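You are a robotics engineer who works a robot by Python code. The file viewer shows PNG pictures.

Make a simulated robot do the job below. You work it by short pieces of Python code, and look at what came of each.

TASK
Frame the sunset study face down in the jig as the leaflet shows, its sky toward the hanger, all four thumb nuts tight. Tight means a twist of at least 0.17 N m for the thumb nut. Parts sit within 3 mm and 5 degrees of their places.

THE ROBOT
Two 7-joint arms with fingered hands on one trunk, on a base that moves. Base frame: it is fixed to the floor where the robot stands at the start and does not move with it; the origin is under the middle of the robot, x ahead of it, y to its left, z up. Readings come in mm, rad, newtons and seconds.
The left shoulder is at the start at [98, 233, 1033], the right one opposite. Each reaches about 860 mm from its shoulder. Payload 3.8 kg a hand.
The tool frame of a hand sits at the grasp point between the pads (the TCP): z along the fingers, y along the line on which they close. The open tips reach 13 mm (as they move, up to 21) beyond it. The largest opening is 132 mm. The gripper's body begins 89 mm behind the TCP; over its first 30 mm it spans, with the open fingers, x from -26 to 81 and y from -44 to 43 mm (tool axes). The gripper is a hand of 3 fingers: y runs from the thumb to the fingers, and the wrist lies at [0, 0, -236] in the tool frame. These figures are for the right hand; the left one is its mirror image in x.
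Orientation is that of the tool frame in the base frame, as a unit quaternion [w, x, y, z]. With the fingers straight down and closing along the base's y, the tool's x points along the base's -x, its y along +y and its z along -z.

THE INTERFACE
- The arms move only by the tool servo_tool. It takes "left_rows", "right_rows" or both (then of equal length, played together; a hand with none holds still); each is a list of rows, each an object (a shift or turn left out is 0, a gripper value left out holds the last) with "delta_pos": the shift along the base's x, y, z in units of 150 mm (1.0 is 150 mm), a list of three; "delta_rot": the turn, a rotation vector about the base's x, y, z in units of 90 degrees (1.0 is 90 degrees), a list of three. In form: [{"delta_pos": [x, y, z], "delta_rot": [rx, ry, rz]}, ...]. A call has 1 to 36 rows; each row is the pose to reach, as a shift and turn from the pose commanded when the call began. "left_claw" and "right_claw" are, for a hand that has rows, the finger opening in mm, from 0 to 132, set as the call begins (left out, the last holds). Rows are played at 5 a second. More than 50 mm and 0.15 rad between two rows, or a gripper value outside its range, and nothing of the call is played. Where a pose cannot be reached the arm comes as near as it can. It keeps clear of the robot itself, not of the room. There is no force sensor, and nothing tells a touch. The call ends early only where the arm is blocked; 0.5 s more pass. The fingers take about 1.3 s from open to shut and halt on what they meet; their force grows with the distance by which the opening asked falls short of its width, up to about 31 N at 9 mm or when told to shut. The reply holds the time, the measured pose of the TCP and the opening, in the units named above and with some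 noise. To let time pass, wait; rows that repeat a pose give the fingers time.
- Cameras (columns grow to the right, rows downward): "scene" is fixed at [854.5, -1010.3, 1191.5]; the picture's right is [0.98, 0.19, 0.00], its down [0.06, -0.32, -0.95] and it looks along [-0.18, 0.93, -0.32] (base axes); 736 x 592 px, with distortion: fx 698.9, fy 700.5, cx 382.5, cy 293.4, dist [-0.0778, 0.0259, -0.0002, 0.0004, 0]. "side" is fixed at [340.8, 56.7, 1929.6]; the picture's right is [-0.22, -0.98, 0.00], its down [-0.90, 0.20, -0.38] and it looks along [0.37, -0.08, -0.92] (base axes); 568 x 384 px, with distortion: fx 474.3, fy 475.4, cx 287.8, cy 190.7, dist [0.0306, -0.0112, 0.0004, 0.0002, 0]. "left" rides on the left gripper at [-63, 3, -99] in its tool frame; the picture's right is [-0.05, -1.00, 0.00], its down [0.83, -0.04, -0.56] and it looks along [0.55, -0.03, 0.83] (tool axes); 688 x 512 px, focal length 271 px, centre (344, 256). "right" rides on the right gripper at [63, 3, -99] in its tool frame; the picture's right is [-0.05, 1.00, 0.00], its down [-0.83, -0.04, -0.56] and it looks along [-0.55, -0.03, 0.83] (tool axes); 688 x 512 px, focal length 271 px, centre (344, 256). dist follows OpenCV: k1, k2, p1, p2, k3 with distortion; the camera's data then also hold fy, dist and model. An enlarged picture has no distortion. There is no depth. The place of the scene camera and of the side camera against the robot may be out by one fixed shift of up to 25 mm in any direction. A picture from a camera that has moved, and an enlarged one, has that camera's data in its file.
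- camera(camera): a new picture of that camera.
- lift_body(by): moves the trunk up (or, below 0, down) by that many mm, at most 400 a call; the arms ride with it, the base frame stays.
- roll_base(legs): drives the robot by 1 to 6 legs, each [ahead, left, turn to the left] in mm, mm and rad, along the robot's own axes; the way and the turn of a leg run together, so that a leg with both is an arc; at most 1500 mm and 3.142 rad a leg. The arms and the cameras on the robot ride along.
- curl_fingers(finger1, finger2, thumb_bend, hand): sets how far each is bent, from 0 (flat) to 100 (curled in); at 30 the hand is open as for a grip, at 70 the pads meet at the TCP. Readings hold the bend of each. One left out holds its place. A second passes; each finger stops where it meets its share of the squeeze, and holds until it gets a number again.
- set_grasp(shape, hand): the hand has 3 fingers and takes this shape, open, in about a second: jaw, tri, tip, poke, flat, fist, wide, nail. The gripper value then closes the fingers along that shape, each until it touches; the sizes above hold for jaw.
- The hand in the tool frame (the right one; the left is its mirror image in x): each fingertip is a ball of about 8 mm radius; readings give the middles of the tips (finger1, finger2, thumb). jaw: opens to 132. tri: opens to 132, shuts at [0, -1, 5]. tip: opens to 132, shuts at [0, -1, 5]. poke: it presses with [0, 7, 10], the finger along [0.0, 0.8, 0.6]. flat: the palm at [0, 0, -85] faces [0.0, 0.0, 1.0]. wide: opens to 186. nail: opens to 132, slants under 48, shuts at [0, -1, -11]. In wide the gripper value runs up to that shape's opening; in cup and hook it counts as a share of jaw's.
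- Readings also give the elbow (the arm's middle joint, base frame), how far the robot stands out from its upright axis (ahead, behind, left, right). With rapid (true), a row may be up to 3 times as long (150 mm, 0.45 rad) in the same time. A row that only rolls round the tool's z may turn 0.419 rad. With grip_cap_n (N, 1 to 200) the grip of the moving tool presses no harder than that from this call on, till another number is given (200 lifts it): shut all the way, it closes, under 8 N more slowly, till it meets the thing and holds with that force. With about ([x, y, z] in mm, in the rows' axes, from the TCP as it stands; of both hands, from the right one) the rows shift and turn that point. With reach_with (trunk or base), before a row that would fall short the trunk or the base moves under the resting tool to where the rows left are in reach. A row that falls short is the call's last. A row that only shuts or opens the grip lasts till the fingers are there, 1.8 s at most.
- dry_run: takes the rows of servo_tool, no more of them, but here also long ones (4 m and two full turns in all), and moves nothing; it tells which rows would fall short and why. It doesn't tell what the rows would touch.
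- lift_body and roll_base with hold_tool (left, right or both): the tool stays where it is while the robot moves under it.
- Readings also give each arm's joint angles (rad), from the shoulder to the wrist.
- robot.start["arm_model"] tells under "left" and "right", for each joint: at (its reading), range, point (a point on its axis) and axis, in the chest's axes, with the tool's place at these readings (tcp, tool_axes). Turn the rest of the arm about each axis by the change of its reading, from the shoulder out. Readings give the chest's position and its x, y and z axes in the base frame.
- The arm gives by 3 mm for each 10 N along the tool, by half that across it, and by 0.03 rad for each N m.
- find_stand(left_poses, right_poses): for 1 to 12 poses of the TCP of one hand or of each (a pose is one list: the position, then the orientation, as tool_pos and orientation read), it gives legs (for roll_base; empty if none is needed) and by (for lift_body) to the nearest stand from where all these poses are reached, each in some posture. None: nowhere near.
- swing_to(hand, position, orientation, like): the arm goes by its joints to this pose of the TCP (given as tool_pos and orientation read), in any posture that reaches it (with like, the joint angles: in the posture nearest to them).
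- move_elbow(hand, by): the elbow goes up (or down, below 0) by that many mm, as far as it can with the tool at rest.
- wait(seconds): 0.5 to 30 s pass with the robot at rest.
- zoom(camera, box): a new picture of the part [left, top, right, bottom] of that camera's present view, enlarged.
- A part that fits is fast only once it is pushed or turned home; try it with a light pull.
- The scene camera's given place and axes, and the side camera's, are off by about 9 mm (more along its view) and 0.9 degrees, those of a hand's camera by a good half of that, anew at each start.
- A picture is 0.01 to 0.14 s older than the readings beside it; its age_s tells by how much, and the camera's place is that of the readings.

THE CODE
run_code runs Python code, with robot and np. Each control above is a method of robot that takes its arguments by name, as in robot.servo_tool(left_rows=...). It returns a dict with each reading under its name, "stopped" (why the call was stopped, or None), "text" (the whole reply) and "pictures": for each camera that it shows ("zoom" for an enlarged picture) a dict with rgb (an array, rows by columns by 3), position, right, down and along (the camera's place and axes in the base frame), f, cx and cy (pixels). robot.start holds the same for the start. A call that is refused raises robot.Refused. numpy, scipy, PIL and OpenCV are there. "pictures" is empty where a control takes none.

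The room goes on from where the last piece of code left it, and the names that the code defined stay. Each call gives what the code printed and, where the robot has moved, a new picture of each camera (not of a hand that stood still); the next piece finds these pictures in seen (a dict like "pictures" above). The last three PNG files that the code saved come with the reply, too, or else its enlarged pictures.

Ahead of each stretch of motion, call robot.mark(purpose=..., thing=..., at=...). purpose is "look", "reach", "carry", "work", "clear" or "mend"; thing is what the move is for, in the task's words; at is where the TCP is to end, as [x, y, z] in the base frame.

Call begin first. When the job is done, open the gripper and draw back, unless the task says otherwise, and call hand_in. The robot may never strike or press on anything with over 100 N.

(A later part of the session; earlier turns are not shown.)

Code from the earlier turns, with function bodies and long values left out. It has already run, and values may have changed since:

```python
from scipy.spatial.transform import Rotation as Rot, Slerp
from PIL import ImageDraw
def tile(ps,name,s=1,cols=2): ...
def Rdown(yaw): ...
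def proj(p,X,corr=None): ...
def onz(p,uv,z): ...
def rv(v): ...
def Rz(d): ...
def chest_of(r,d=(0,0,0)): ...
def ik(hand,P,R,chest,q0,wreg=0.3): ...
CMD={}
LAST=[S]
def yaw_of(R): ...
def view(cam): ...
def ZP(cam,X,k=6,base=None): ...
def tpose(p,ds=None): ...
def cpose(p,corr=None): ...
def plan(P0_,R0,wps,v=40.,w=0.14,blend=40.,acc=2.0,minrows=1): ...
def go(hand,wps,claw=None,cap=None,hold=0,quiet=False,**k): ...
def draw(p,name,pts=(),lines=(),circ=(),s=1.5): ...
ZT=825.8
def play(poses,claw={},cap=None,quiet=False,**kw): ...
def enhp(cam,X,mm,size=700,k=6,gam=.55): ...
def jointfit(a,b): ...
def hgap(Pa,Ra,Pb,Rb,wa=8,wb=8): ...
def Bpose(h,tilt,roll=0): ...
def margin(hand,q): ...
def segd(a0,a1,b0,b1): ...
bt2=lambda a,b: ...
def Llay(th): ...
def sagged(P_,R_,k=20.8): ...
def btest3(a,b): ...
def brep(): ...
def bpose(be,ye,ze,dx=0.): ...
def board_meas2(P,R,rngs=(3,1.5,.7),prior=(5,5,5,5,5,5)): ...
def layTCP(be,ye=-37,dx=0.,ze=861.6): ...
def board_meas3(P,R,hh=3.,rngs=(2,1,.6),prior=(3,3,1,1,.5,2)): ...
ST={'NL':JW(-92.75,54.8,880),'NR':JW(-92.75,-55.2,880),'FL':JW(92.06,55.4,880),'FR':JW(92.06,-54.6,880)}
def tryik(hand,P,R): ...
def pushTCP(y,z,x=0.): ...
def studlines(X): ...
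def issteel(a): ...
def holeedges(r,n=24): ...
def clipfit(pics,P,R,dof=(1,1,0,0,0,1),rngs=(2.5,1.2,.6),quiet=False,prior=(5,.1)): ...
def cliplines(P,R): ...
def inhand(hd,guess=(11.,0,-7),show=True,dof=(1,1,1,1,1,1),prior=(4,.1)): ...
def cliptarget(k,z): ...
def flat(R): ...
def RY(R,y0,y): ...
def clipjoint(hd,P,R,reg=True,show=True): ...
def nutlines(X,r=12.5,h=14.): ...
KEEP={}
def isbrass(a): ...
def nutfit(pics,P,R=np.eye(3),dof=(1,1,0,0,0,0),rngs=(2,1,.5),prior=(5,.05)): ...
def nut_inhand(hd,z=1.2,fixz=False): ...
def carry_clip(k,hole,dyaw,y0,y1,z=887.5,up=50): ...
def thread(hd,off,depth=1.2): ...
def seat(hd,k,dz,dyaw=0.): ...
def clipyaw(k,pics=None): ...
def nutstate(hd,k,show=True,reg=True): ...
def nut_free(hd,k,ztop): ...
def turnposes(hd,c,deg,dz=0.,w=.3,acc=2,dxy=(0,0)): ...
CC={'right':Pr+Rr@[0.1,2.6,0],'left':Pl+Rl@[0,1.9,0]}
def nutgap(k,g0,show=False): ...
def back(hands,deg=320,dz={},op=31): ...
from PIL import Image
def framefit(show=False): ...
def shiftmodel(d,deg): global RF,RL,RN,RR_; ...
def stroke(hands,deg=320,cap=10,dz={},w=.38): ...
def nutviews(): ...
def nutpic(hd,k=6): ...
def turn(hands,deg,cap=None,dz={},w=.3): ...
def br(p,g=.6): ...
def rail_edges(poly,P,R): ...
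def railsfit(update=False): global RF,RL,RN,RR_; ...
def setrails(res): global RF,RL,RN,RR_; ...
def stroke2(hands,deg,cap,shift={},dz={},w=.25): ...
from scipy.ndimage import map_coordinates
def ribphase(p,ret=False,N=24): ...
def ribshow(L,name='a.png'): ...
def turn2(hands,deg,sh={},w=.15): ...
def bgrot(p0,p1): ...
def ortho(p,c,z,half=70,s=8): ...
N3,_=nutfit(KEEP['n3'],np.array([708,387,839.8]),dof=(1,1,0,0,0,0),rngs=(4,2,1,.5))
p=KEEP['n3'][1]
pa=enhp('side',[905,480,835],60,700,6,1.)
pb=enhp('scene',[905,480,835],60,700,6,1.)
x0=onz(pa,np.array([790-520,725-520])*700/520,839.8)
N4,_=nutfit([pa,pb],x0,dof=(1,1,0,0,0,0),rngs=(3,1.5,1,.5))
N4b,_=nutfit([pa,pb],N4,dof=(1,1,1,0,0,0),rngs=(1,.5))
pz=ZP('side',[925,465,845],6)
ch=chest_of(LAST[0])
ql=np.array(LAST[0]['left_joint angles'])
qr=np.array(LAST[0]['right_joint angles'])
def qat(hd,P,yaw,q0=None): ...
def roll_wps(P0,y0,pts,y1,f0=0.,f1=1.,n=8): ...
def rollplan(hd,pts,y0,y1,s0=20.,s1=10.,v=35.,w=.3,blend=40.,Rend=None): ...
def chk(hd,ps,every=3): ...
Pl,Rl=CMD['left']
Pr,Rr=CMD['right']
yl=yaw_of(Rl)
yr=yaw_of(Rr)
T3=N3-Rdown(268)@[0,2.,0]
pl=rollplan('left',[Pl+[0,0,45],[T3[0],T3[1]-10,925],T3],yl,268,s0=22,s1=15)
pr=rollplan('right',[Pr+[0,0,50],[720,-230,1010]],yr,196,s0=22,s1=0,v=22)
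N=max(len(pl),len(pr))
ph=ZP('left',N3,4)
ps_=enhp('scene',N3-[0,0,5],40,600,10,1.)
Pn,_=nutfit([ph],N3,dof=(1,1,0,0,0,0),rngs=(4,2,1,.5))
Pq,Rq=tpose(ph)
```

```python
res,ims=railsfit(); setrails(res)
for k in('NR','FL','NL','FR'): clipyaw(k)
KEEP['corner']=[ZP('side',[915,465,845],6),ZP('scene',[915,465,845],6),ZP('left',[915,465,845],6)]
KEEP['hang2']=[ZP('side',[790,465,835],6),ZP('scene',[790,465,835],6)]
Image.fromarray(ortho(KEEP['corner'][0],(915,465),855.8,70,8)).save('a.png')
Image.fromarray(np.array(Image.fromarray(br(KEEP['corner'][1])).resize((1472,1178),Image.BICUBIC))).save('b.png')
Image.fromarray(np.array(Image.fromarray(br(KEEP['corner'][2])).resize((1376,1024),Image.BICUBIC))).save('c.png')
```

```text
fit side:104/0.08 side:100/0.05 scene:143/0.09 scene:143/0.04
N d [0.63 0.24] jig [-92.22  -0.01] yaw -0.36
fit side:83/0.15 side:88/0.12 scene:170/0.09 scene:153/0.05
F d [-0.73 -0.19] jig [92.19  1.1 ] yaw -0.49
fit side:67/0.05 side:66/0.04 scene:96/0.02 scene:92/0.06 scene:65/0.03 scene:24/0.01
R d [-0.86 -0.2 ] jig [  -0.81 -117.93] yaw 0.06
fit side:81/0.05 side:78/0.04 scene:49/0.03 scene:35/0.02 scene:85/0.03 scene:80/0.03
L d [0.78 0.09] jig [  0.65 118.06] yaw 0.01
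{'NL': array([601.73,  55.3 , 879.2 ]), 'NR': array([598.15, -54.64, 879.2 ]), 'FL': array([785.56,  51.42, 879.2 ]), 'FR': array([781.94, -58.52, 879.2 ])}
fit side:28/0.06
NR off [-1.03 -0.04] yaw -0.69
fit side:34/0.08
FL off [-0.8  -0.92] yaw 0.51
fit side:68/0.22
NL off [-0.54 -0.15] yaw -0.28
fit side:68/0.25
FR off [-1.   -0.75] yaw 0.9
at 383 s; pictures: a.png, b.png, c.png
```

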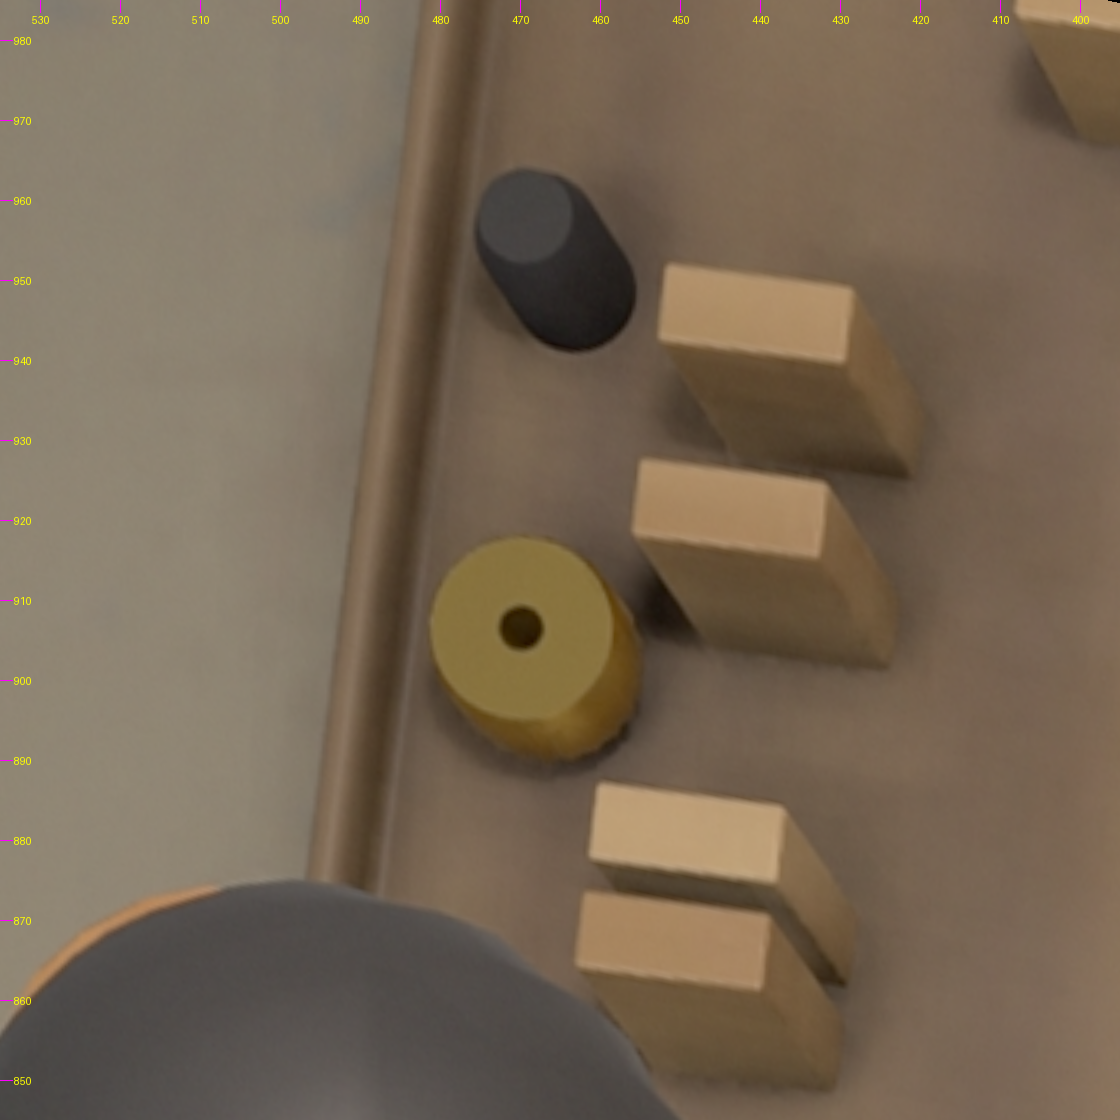

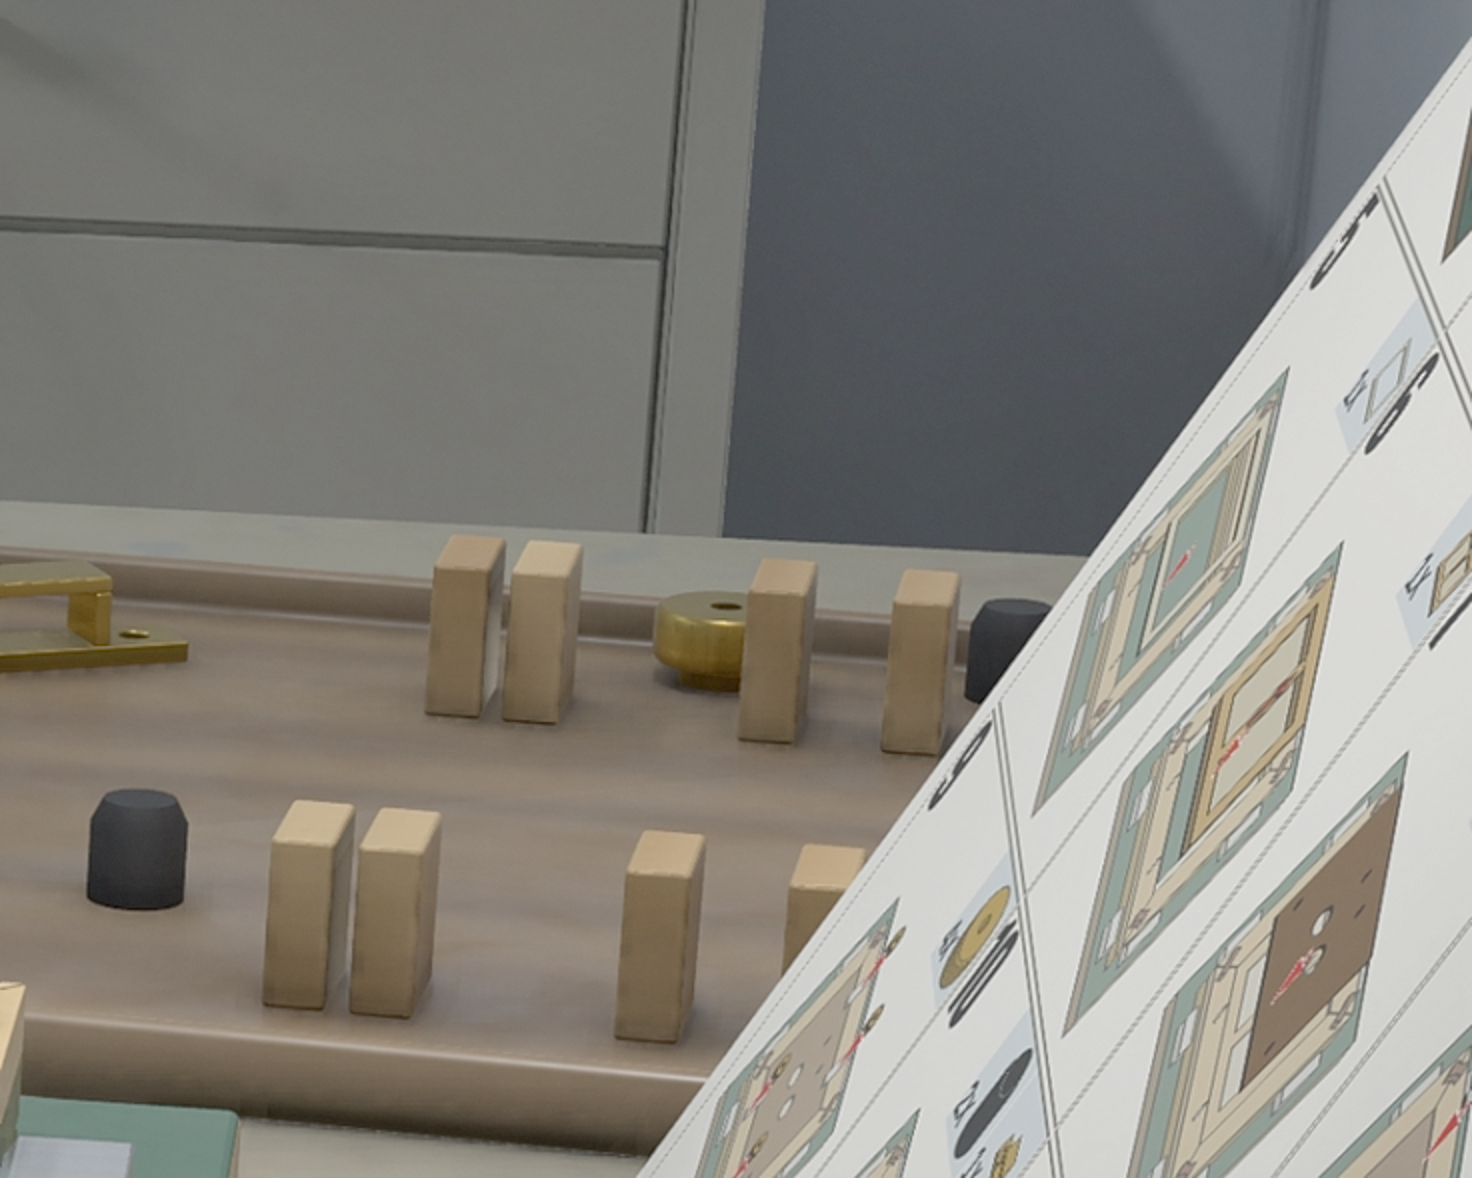

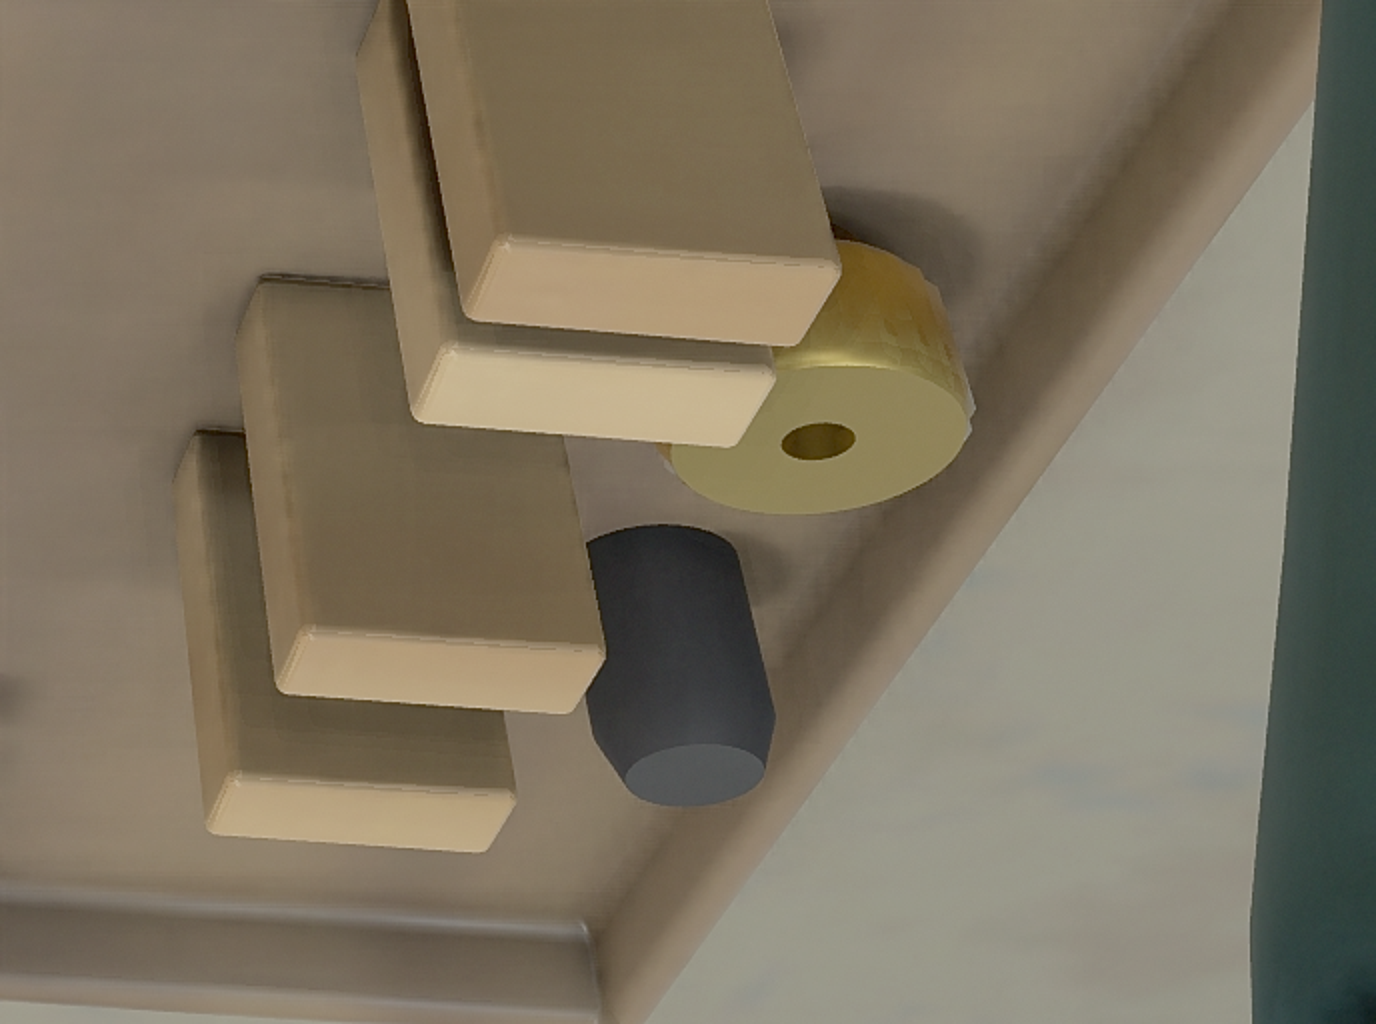

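```python
Pl,Rl=CMD['left']; G=np.array([Pl[0]+.2,Pl[1],842.3])
robot.mark(purpose='reach',thing='thumb nut',at=[float(v) for v in G])
r=go('left',[(G,Rl)],claw=30,v=10)
a=nut_inhand('left',1.)
tile([a[2],enhp('scene',N3-[0,0,5],40,512,10,.7)],'a.png')
```

```text
t=384.7 left P=[705.7 386.5 841.2] yaw=-92.41 z=[-0.004, -0.002, -1.0] w=30.1 stop=None err=[-2.78 -2.52 -1.1 ] rerr=[-0.11  0.23 -0.41]
fit left:64/0.02
left nut top in tool [0.12 1.05 2.28] tilt [-0.36 -0.04]
a.png cell 688 512
at 385 s; pictures: scene, left, side, a.png
```

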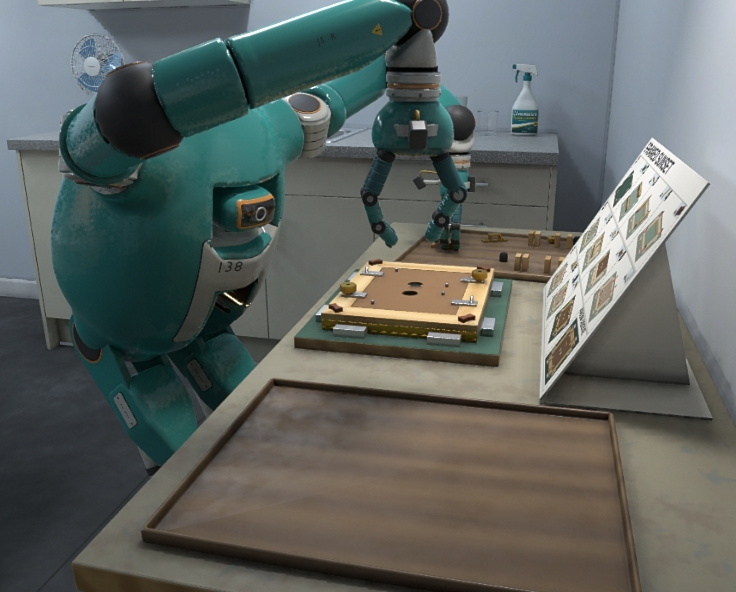

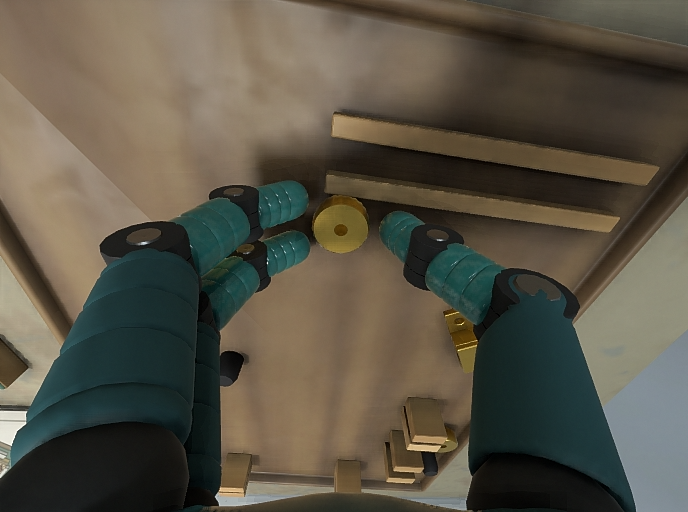

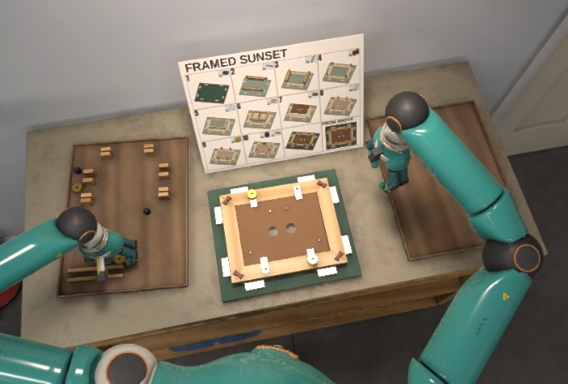

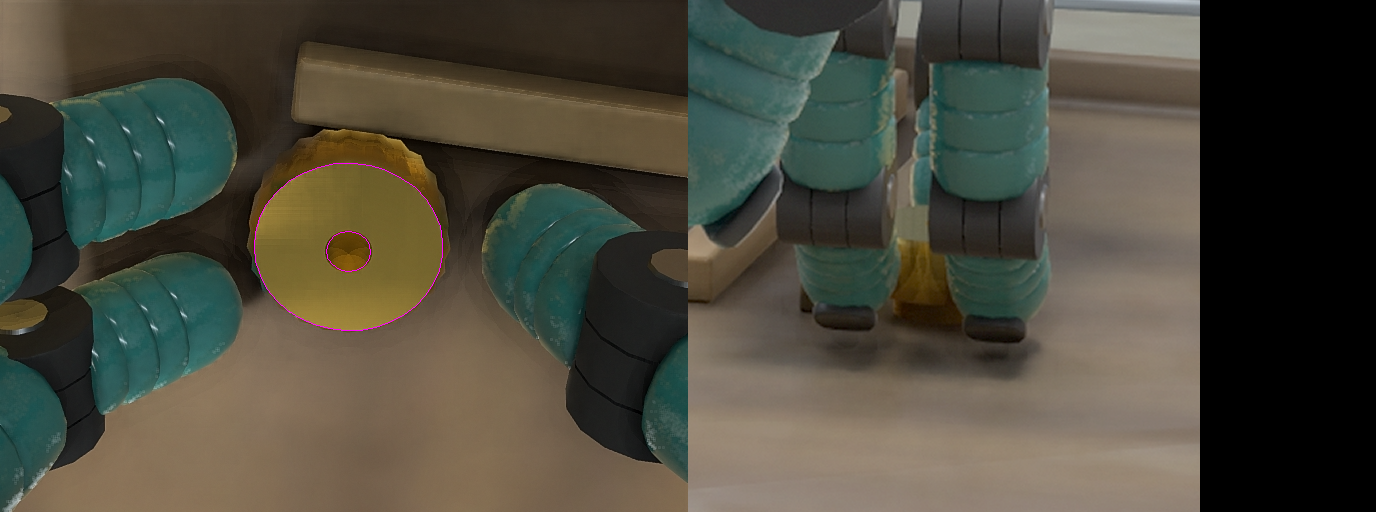

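```python
Pl,Rl=CMD['left']
r=play({'left':[(Pl+[0,.7,-.4],Rl)]*2},{'left':0},9); print(r['left_fingertips'])
a=nut_inhand('left',1.); Pq,Rq=tpose(view('left')); nt=(a[0]-Pq)@Rq
assert 12<r['left_grip_width']<22 and abs(nt[0])<1.5
R1=Rdown(250); T=ST['FR']+[0,0,4.5+14]-R1@[0,nt[1],nt[2]-1]+[.7,.6,1.0]
Pl,Rl=CMD['left']
pl=rollplan('left',[Pl+[0,0,70],[T[0],T[1]+25,935],T],268,250,s0=30,s1=30,v=40,w=.14); chk('left',pl)
print(min(hgap(*p,*CMD['right'],18,33)[0] for p in pl))
robot.mark(purpose='carry',thing='thumb nut',at=[float(v) for v in T])
r=play({'left':pl})
a=nutstate('left','FR')
```

```text
t=386.0 left P=[705.8 386.6 841.2] yaw=-92.41 z=[-0.002, -0.002, -1.0] w=16.6 stop=None err=[-2.68 -3.12 -0.7 ] rerr=[-0.11  0.12 -0.41]
[[-12.0, 15.9, 4.5], [11.7, 14.5, 5.7], [0.4, -18.7, 4.9]]
fit left:61/0.03
left nut top in tool [-0.29  1.16  2.38] tilt [-0.5   0.15]
left 16 rows; max step [38.14  0.03] end q [ 2.07  0.61 -1.28  1.27 -1.49  1.64  2.68] maxerr 0.0
101.5
t=389.6 left P=[782.4 -57.9 897.6] yaw=-110.04 z=[0.004, 0.001, -1.0] w=16.9 stop=None err=[-0.64 -1.07 -2.48] rerr=[ 0.07 -0.25 -0.04]
fit left:52/0.02 left:73/0.03 left:19/0.02 left:26/0.08 left:32/0.03 x [ 1.31  0.19 -0.85  0.19  0.32  0.14]
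fit left:33/0.13
left nut top in tool [-0.9   1.05  0.94] tilt [-0.17  2.65]
nut-stud [-0.41  0.61 17.17] tool-cmd [-0.3  -0.4  -2.76]
a.png cell 688 650
at 390 s; pictures: scene, left, side, a.png
```

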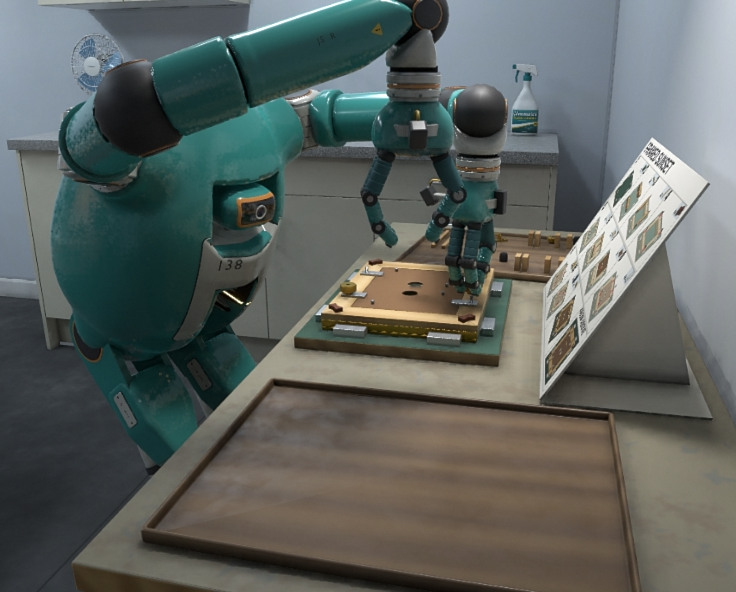

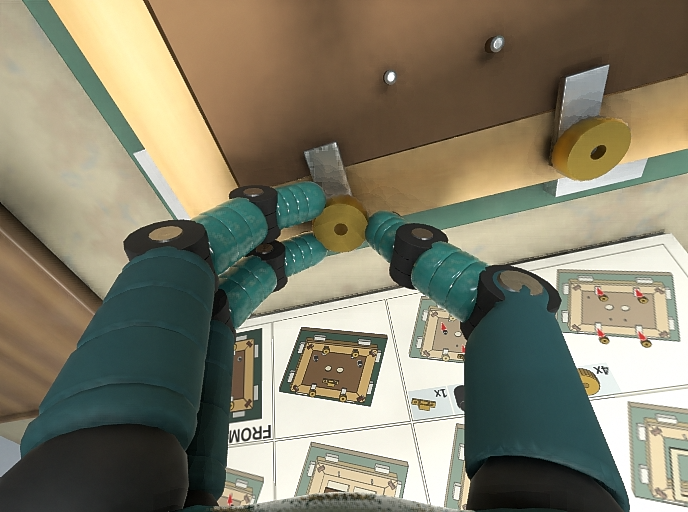

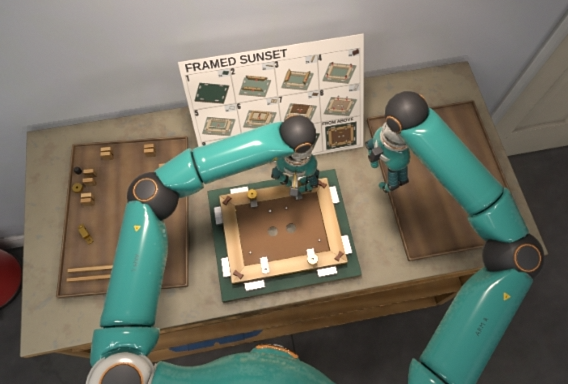

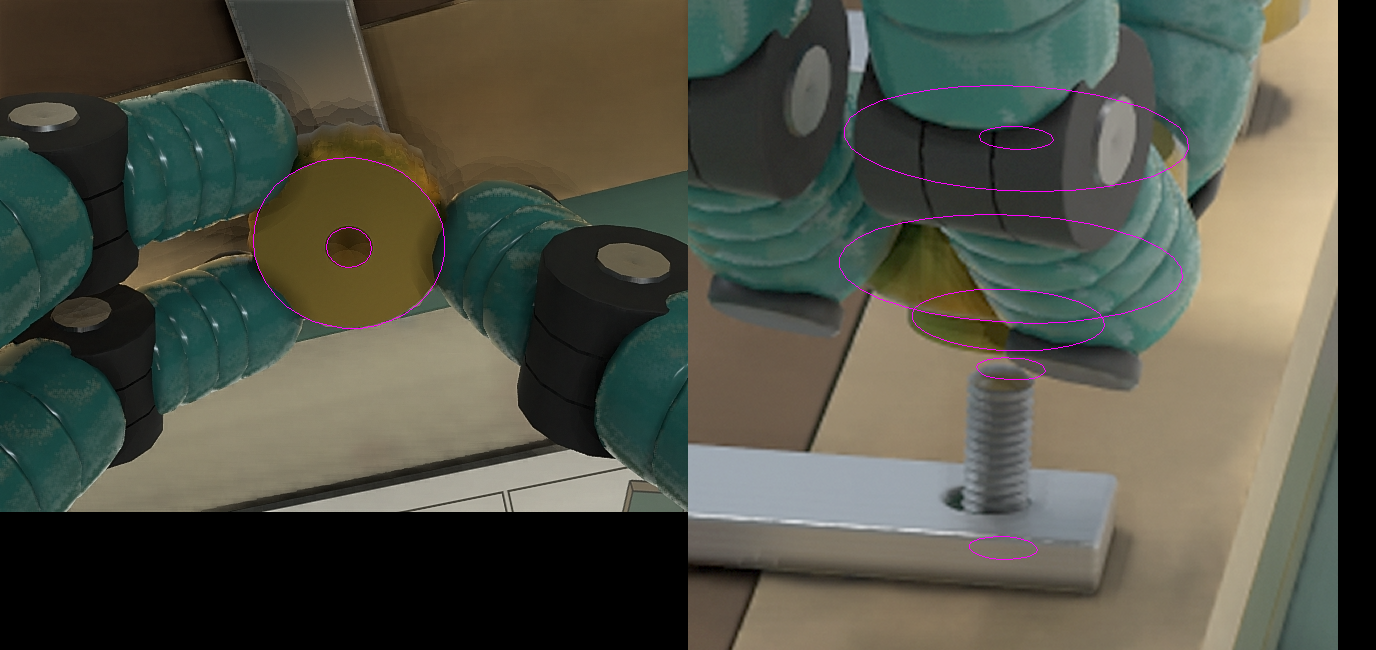

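```python
P_,R_=CMD['left']; dz=10.3; n=7
ps=[(P_+[0,-.6*min(1,(i+1)/2),-dz*(i+.5)/(n-.5)],R_) for i in range(n)]
robot.mark(purpose='carry',thing='thumb nut',at=[float(v) for v in ps[-1][0]])
r=play({'left':ps}); print(r['left_fingertips'])
a=nutstate('left','FR')
```

```text
t=391.2 left P=[781.  -57.9 888.6] yaw=-110.04 z=[0.004, -0.001, -1.0] w=16.9 stop=None err=[-2.04 -0.47 -1.18] rerr=[-0.04 -0.23 -0.04]
[[-12.0, 15.9, 4.5], [12.5, 14.9, 5.1], [0.4, -18.7, 4.9]]
fit left:50/0.02 left:69/0.03 left:14/0.01 left:21/0.09 left:31/0.04 left:8/0.07 x [ 1.23 -0.86 -0.44  0.16  0.01  0.19]
fit left:45/0.05
left nut top in tool [-0.62  1.01  1.46] tilt [-0.43  2.32]
nut-stud [-0.24 -0.96  7.92] tool-cmd [-0.41 -1.31 -1.2 ]
a.png cell 688 650
at 391 s; pictures: scene, left, side, a.png
```

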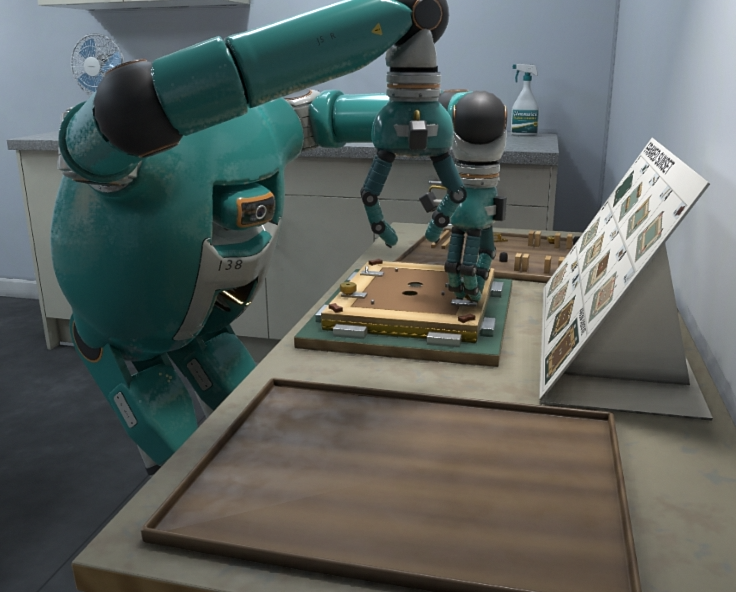

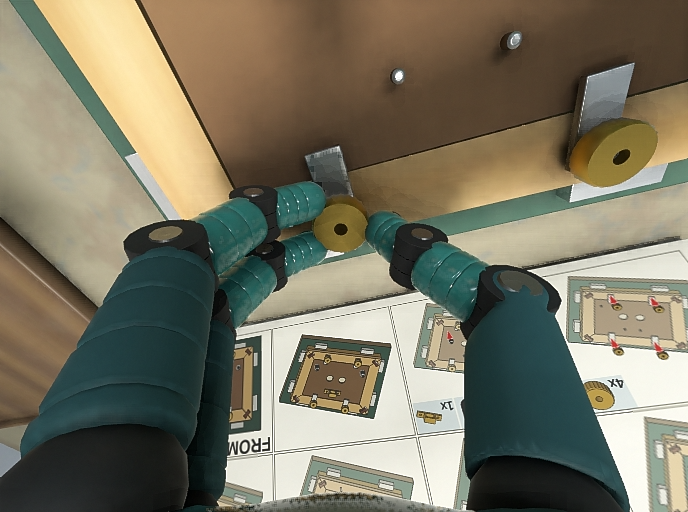

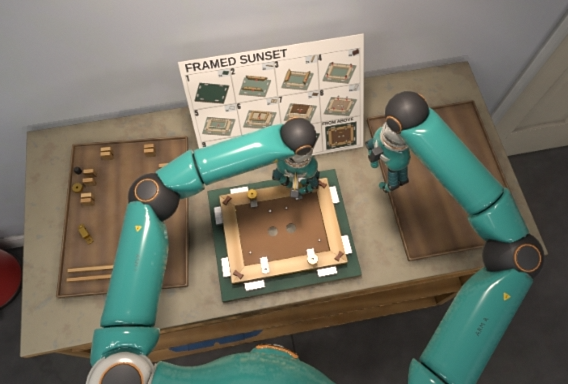

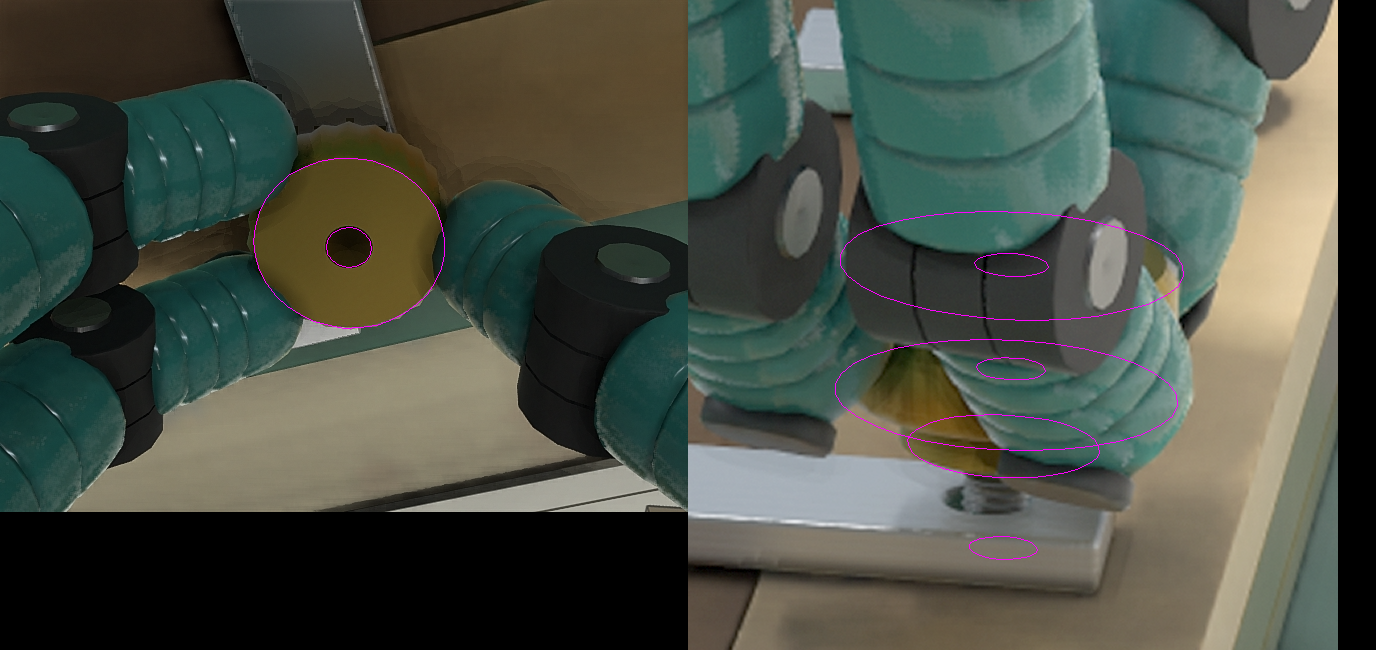

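```python
P_,R_=CMD['left']; P1=P_+[-.3,.4,-1.5]; CC['left']=P1+R_@[-.6,1.05,0]; print(CC['left'])
old=CMD['left']; CMD['left']=(P1,R_); ps=[(P_+(P1-P_)*.6,R_),(P1,R_)]+turnposes('left',CC['left'],-320,-.7,w=.38); CMD['left']=old
robot.mark(purpose='work',thing='thumb nut',at=[float(v) for v in ps[-1][0]])
r=play({'left':ps}); print(r['left_fingertips'],r['left_joint angles'])
a=nutstate('left','FR')
```

```text
[781.82 -57.81 888.28]
t=395.4 left P=[782.6 -57.5 887.1] yaw=-70.30 z=[0.003, -0.004, -1.0] w=16.0 stop=None err=[ 0.58 -0.88 -0.48] rerr=[-0.21 -0.15 -0.3 ]
[[-12.0, 15.9, 4.5], [12.5, 13.7, 5.4], [0.4, -18.7, 4.9]] [2.002, 0.592, -1.218, 1.283, -1.566, 1.656, -2.899]
fit left:72/0.10 left:39/0.01 left:81/0.11 left:23/0.02 left:21/0.05 left:3/0.48 x [-0.5  -0.54 -0.67  0.28 -0.02 -0.05]
fit left:52/0.09
left nut top in tool [-0.64  0.9   1.83] tilt [-0.49  0.77]
nut-stud [-0.2  -0.39  5.29] tool-cmd [ 0.02 -1.23 -1.26]
a.png cell 688 650
at 395 s; pictures: scene, left, side, a.png
```

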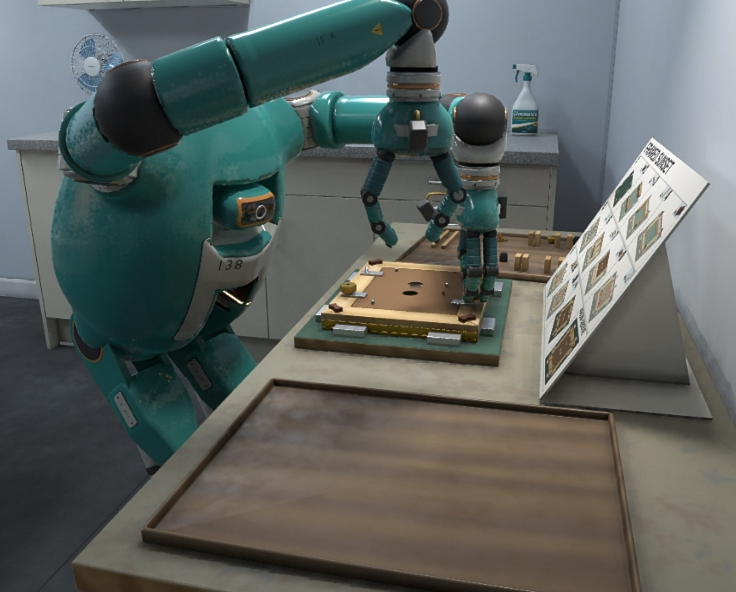

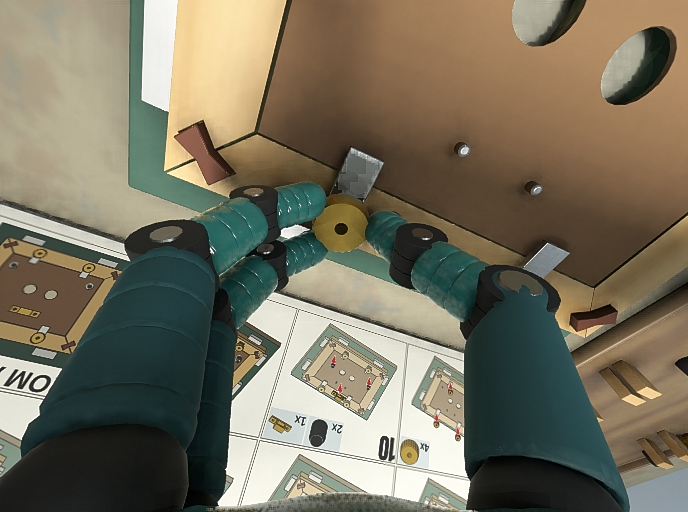

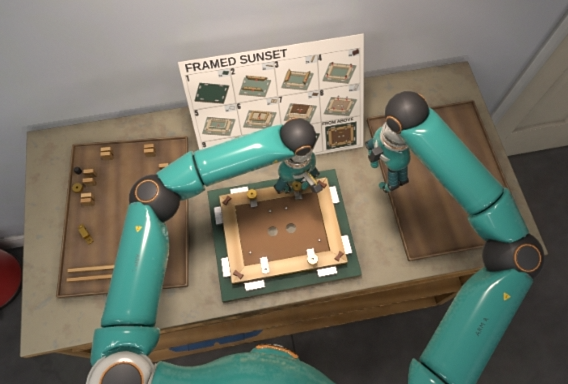

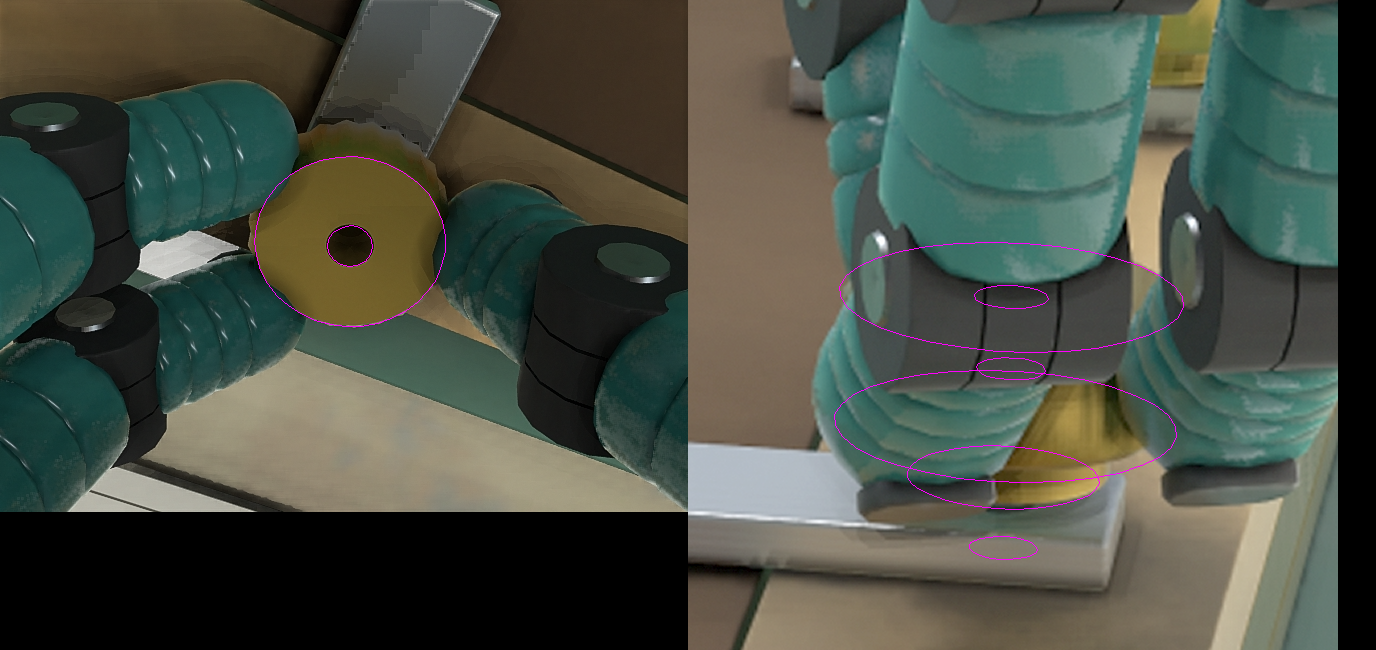

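```python
U=np.array([np.cos(np.radians(-7)),np.sin(np.radians(-7)),0]); V=np.array([-U[1],U[0],0])
import matplotlib; 
from PIL import ImageDraw
def prof(p,us,z,vs):
    out=[]
    for u in us:
        X=np.array([N4[0],N4[1],0])+u*U+vs[:,None]*V+[0,0,z]; uv=proj(p,X); out.append(np.stack([map_coordinates(p['rgb'][...,k].astype(float),[uv[:,1],uv[:,0]],order=1) for k in range(3)],-1))
    return np.array(out)
rows=[]
for p,us,vs in((KEEP['corner'][0],np.arange(-25,45,.5),np.arange(5,35,.025)),(KEEP['corner'][2],np.arange(-50,20,.5),np.arange(5,35,.025)),(KEEP['corner'][1],np.arange(-50,20,.5),np.arange(-10,50,.05))):
    im=prof(p,us,832.,vs); c=cpose(p)[0]-N4; print(p['cam'],'cam v,z',c@V,c[2]+N4[2])
    x=Image.fromarray((255*(im/255)**.6).astype(np.uint8)).resize((1200,280)); d=ImageDraw.Draw(x)
    for v in range(int(vs[0]),int(vs[-1]),2): xx=(v-vs[0])/(vs[1]-vs[0]); d.line([(xx,0),(xx,10)],fill=(255,0,255)); d.text((xx+2,10),str(v),fill=(255,255,0))
    rows.append(np.array(x))
Image.fromarray(np.vstack(rows)).save('a.png')
```

```text
Traceback (most recent call last):
  File "code223", line 2, in <module>
    import matplotlib;
    ^^^^^^^^^^^^^^^^^
ModuleNotFoundError: No module named 'matplotlib'
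at 395 s; pictures: none, as the robot has not moved
```

```python
from PIL import ImageDraw
def prof(p,us,z,vs):
    out=[]
    for u in us:
        X=np.array([N4[0],N4[1],0])+u*U+vs[:,None]*V+[0,0,z]; uv=proj(p,X); out.append(np.stack([map_coordinates(p['rgb'][...,k].astype(float),[uv[:,1],uv[:,0]],order=1) for k in range(3)],-1))
    return np.array(out)
rows=[]
for p,us,vs in((KEEP['corner'][0],np.arange(-25,45,.5),np.arange(5,35,.025)),(KEEP['corner'][2],np.arange(-50,20,.5),np.arange(5,35,.025)),(KEEP['corner'][1],np.arange(-50,20,.5),np.arange(-20,70,.075))):
    im=prof(p,us,832.,vs); c=cpose(p)[0]-N4; print(p['cam'],'cam v,z',c@V,c[2]+N4[2])
    x=Image.fromarray((255*(im/255)**.6).astype(np.uint8)).resize((1200,280)); d=ImageDraw.Draw(x)
    for v in range(int(vs[0]),int(vs[-1]),2): xx=(v-vs[0])/(vs[1]-vs[0]); d.line([(xx,0),(xx,10)],fill=(255,0,255)); d.text((xx+2,10),str(v),fill=(255,255,0))
    rows.append(np.array(x))
Image.fromarray(np.vstack(rows)).save('a.png')
```

```text
side cam v,z -484.21596519366994 1938.5437909168645
left cam v,z -117.65948971420983 970.8917515633698
scene cam v,z -1484.074016656151 1204.0205211358257
at 395 s; pictures: a.png
```

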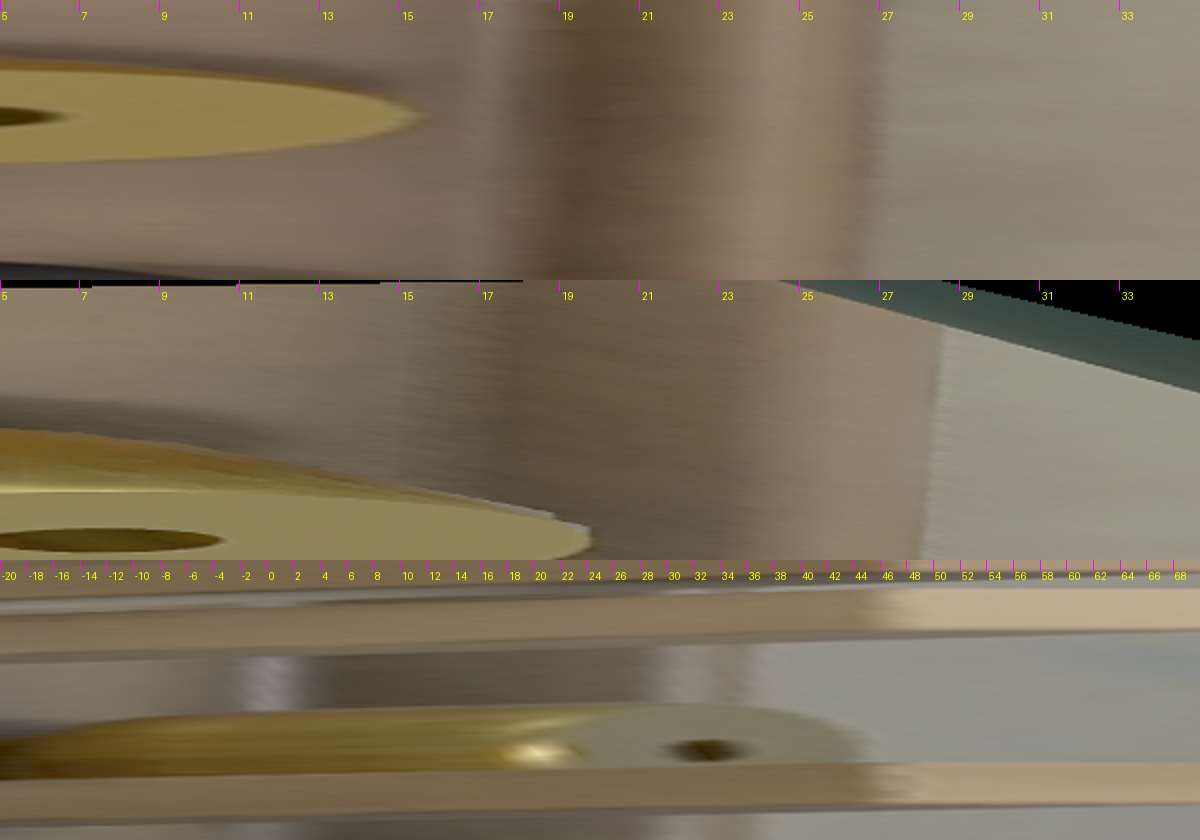

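```python
Pl,Rl=CMD['left']; R4=Rdown(156); T4=N4-R4@[6,0,0]+[.6,.8,0]; T4[2]=879
pl=[CMD['left']]*2+rollplan('left',[Pl+[0,0,48],[T4[0]-12,T4[1]-30,930],T4],-70,156,s0=22,s1=20,v=42,w=.3); chk('left',pl)
print(min(hgap(*p,*CMD['right'],33,33)[0] for p in pl))
robot.mark(purpose='reach',thing='thumb nut',at=[float(v) for v in T4])
r=play({'left':pl},{'left':31},rapid=True); print(r['left_fingertips'],r['left_bend'])
g,i1=nutgap('FR',2.2)
ph=ZP('left',N4,3); ps_=enhp('scene',N4+[0,0,15],60,600,8,1.)
Pn,_=nutfit([ph],N4,dof=(1,1,0,0,0,0),rngs=(4,2,1,.5)); Pq,Rq=tpose(ph); print('hand',Pn,'in tool',(Pn-Pq)@Rq,Pq-CMD['left'][0])
tile([draw(q,None,lines=nutlines(Pn),s=1) for q in(ph,ps_)]+[i1],'a.png')
```

```text
left 21 rows; max step [38.87  0.29] end q [ 1.67  1.68 -1.3   1.28 -1.34  1.48 -0.07] maxerr 0.0
98.5
t=400.8 left P=[918.5 480.6 877.5] yaw=155.92 z=[0.001, -0.002, -1.0] w=30.4 stop=None err=[ 0.8  -1.45 -1.5 ] rerr=[-0.1  -0.06 -0.08]
[[-12.0, 23.6, 4.7], [12.5, 24.2, 6.8], [0.4, -24.2, 3.0]] [61.0, 60.0, 61.0]
FR gap 2.07 dx 0.01
fit left:19/0.11
hand [914.99 476.5  839.8 ] in tool [ 5.16  1.47 38.12] [ 0.67 -1.34 -1.09]
a.png cell 700 700
at 401 s; pictures: scene, left, side, a.png
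```

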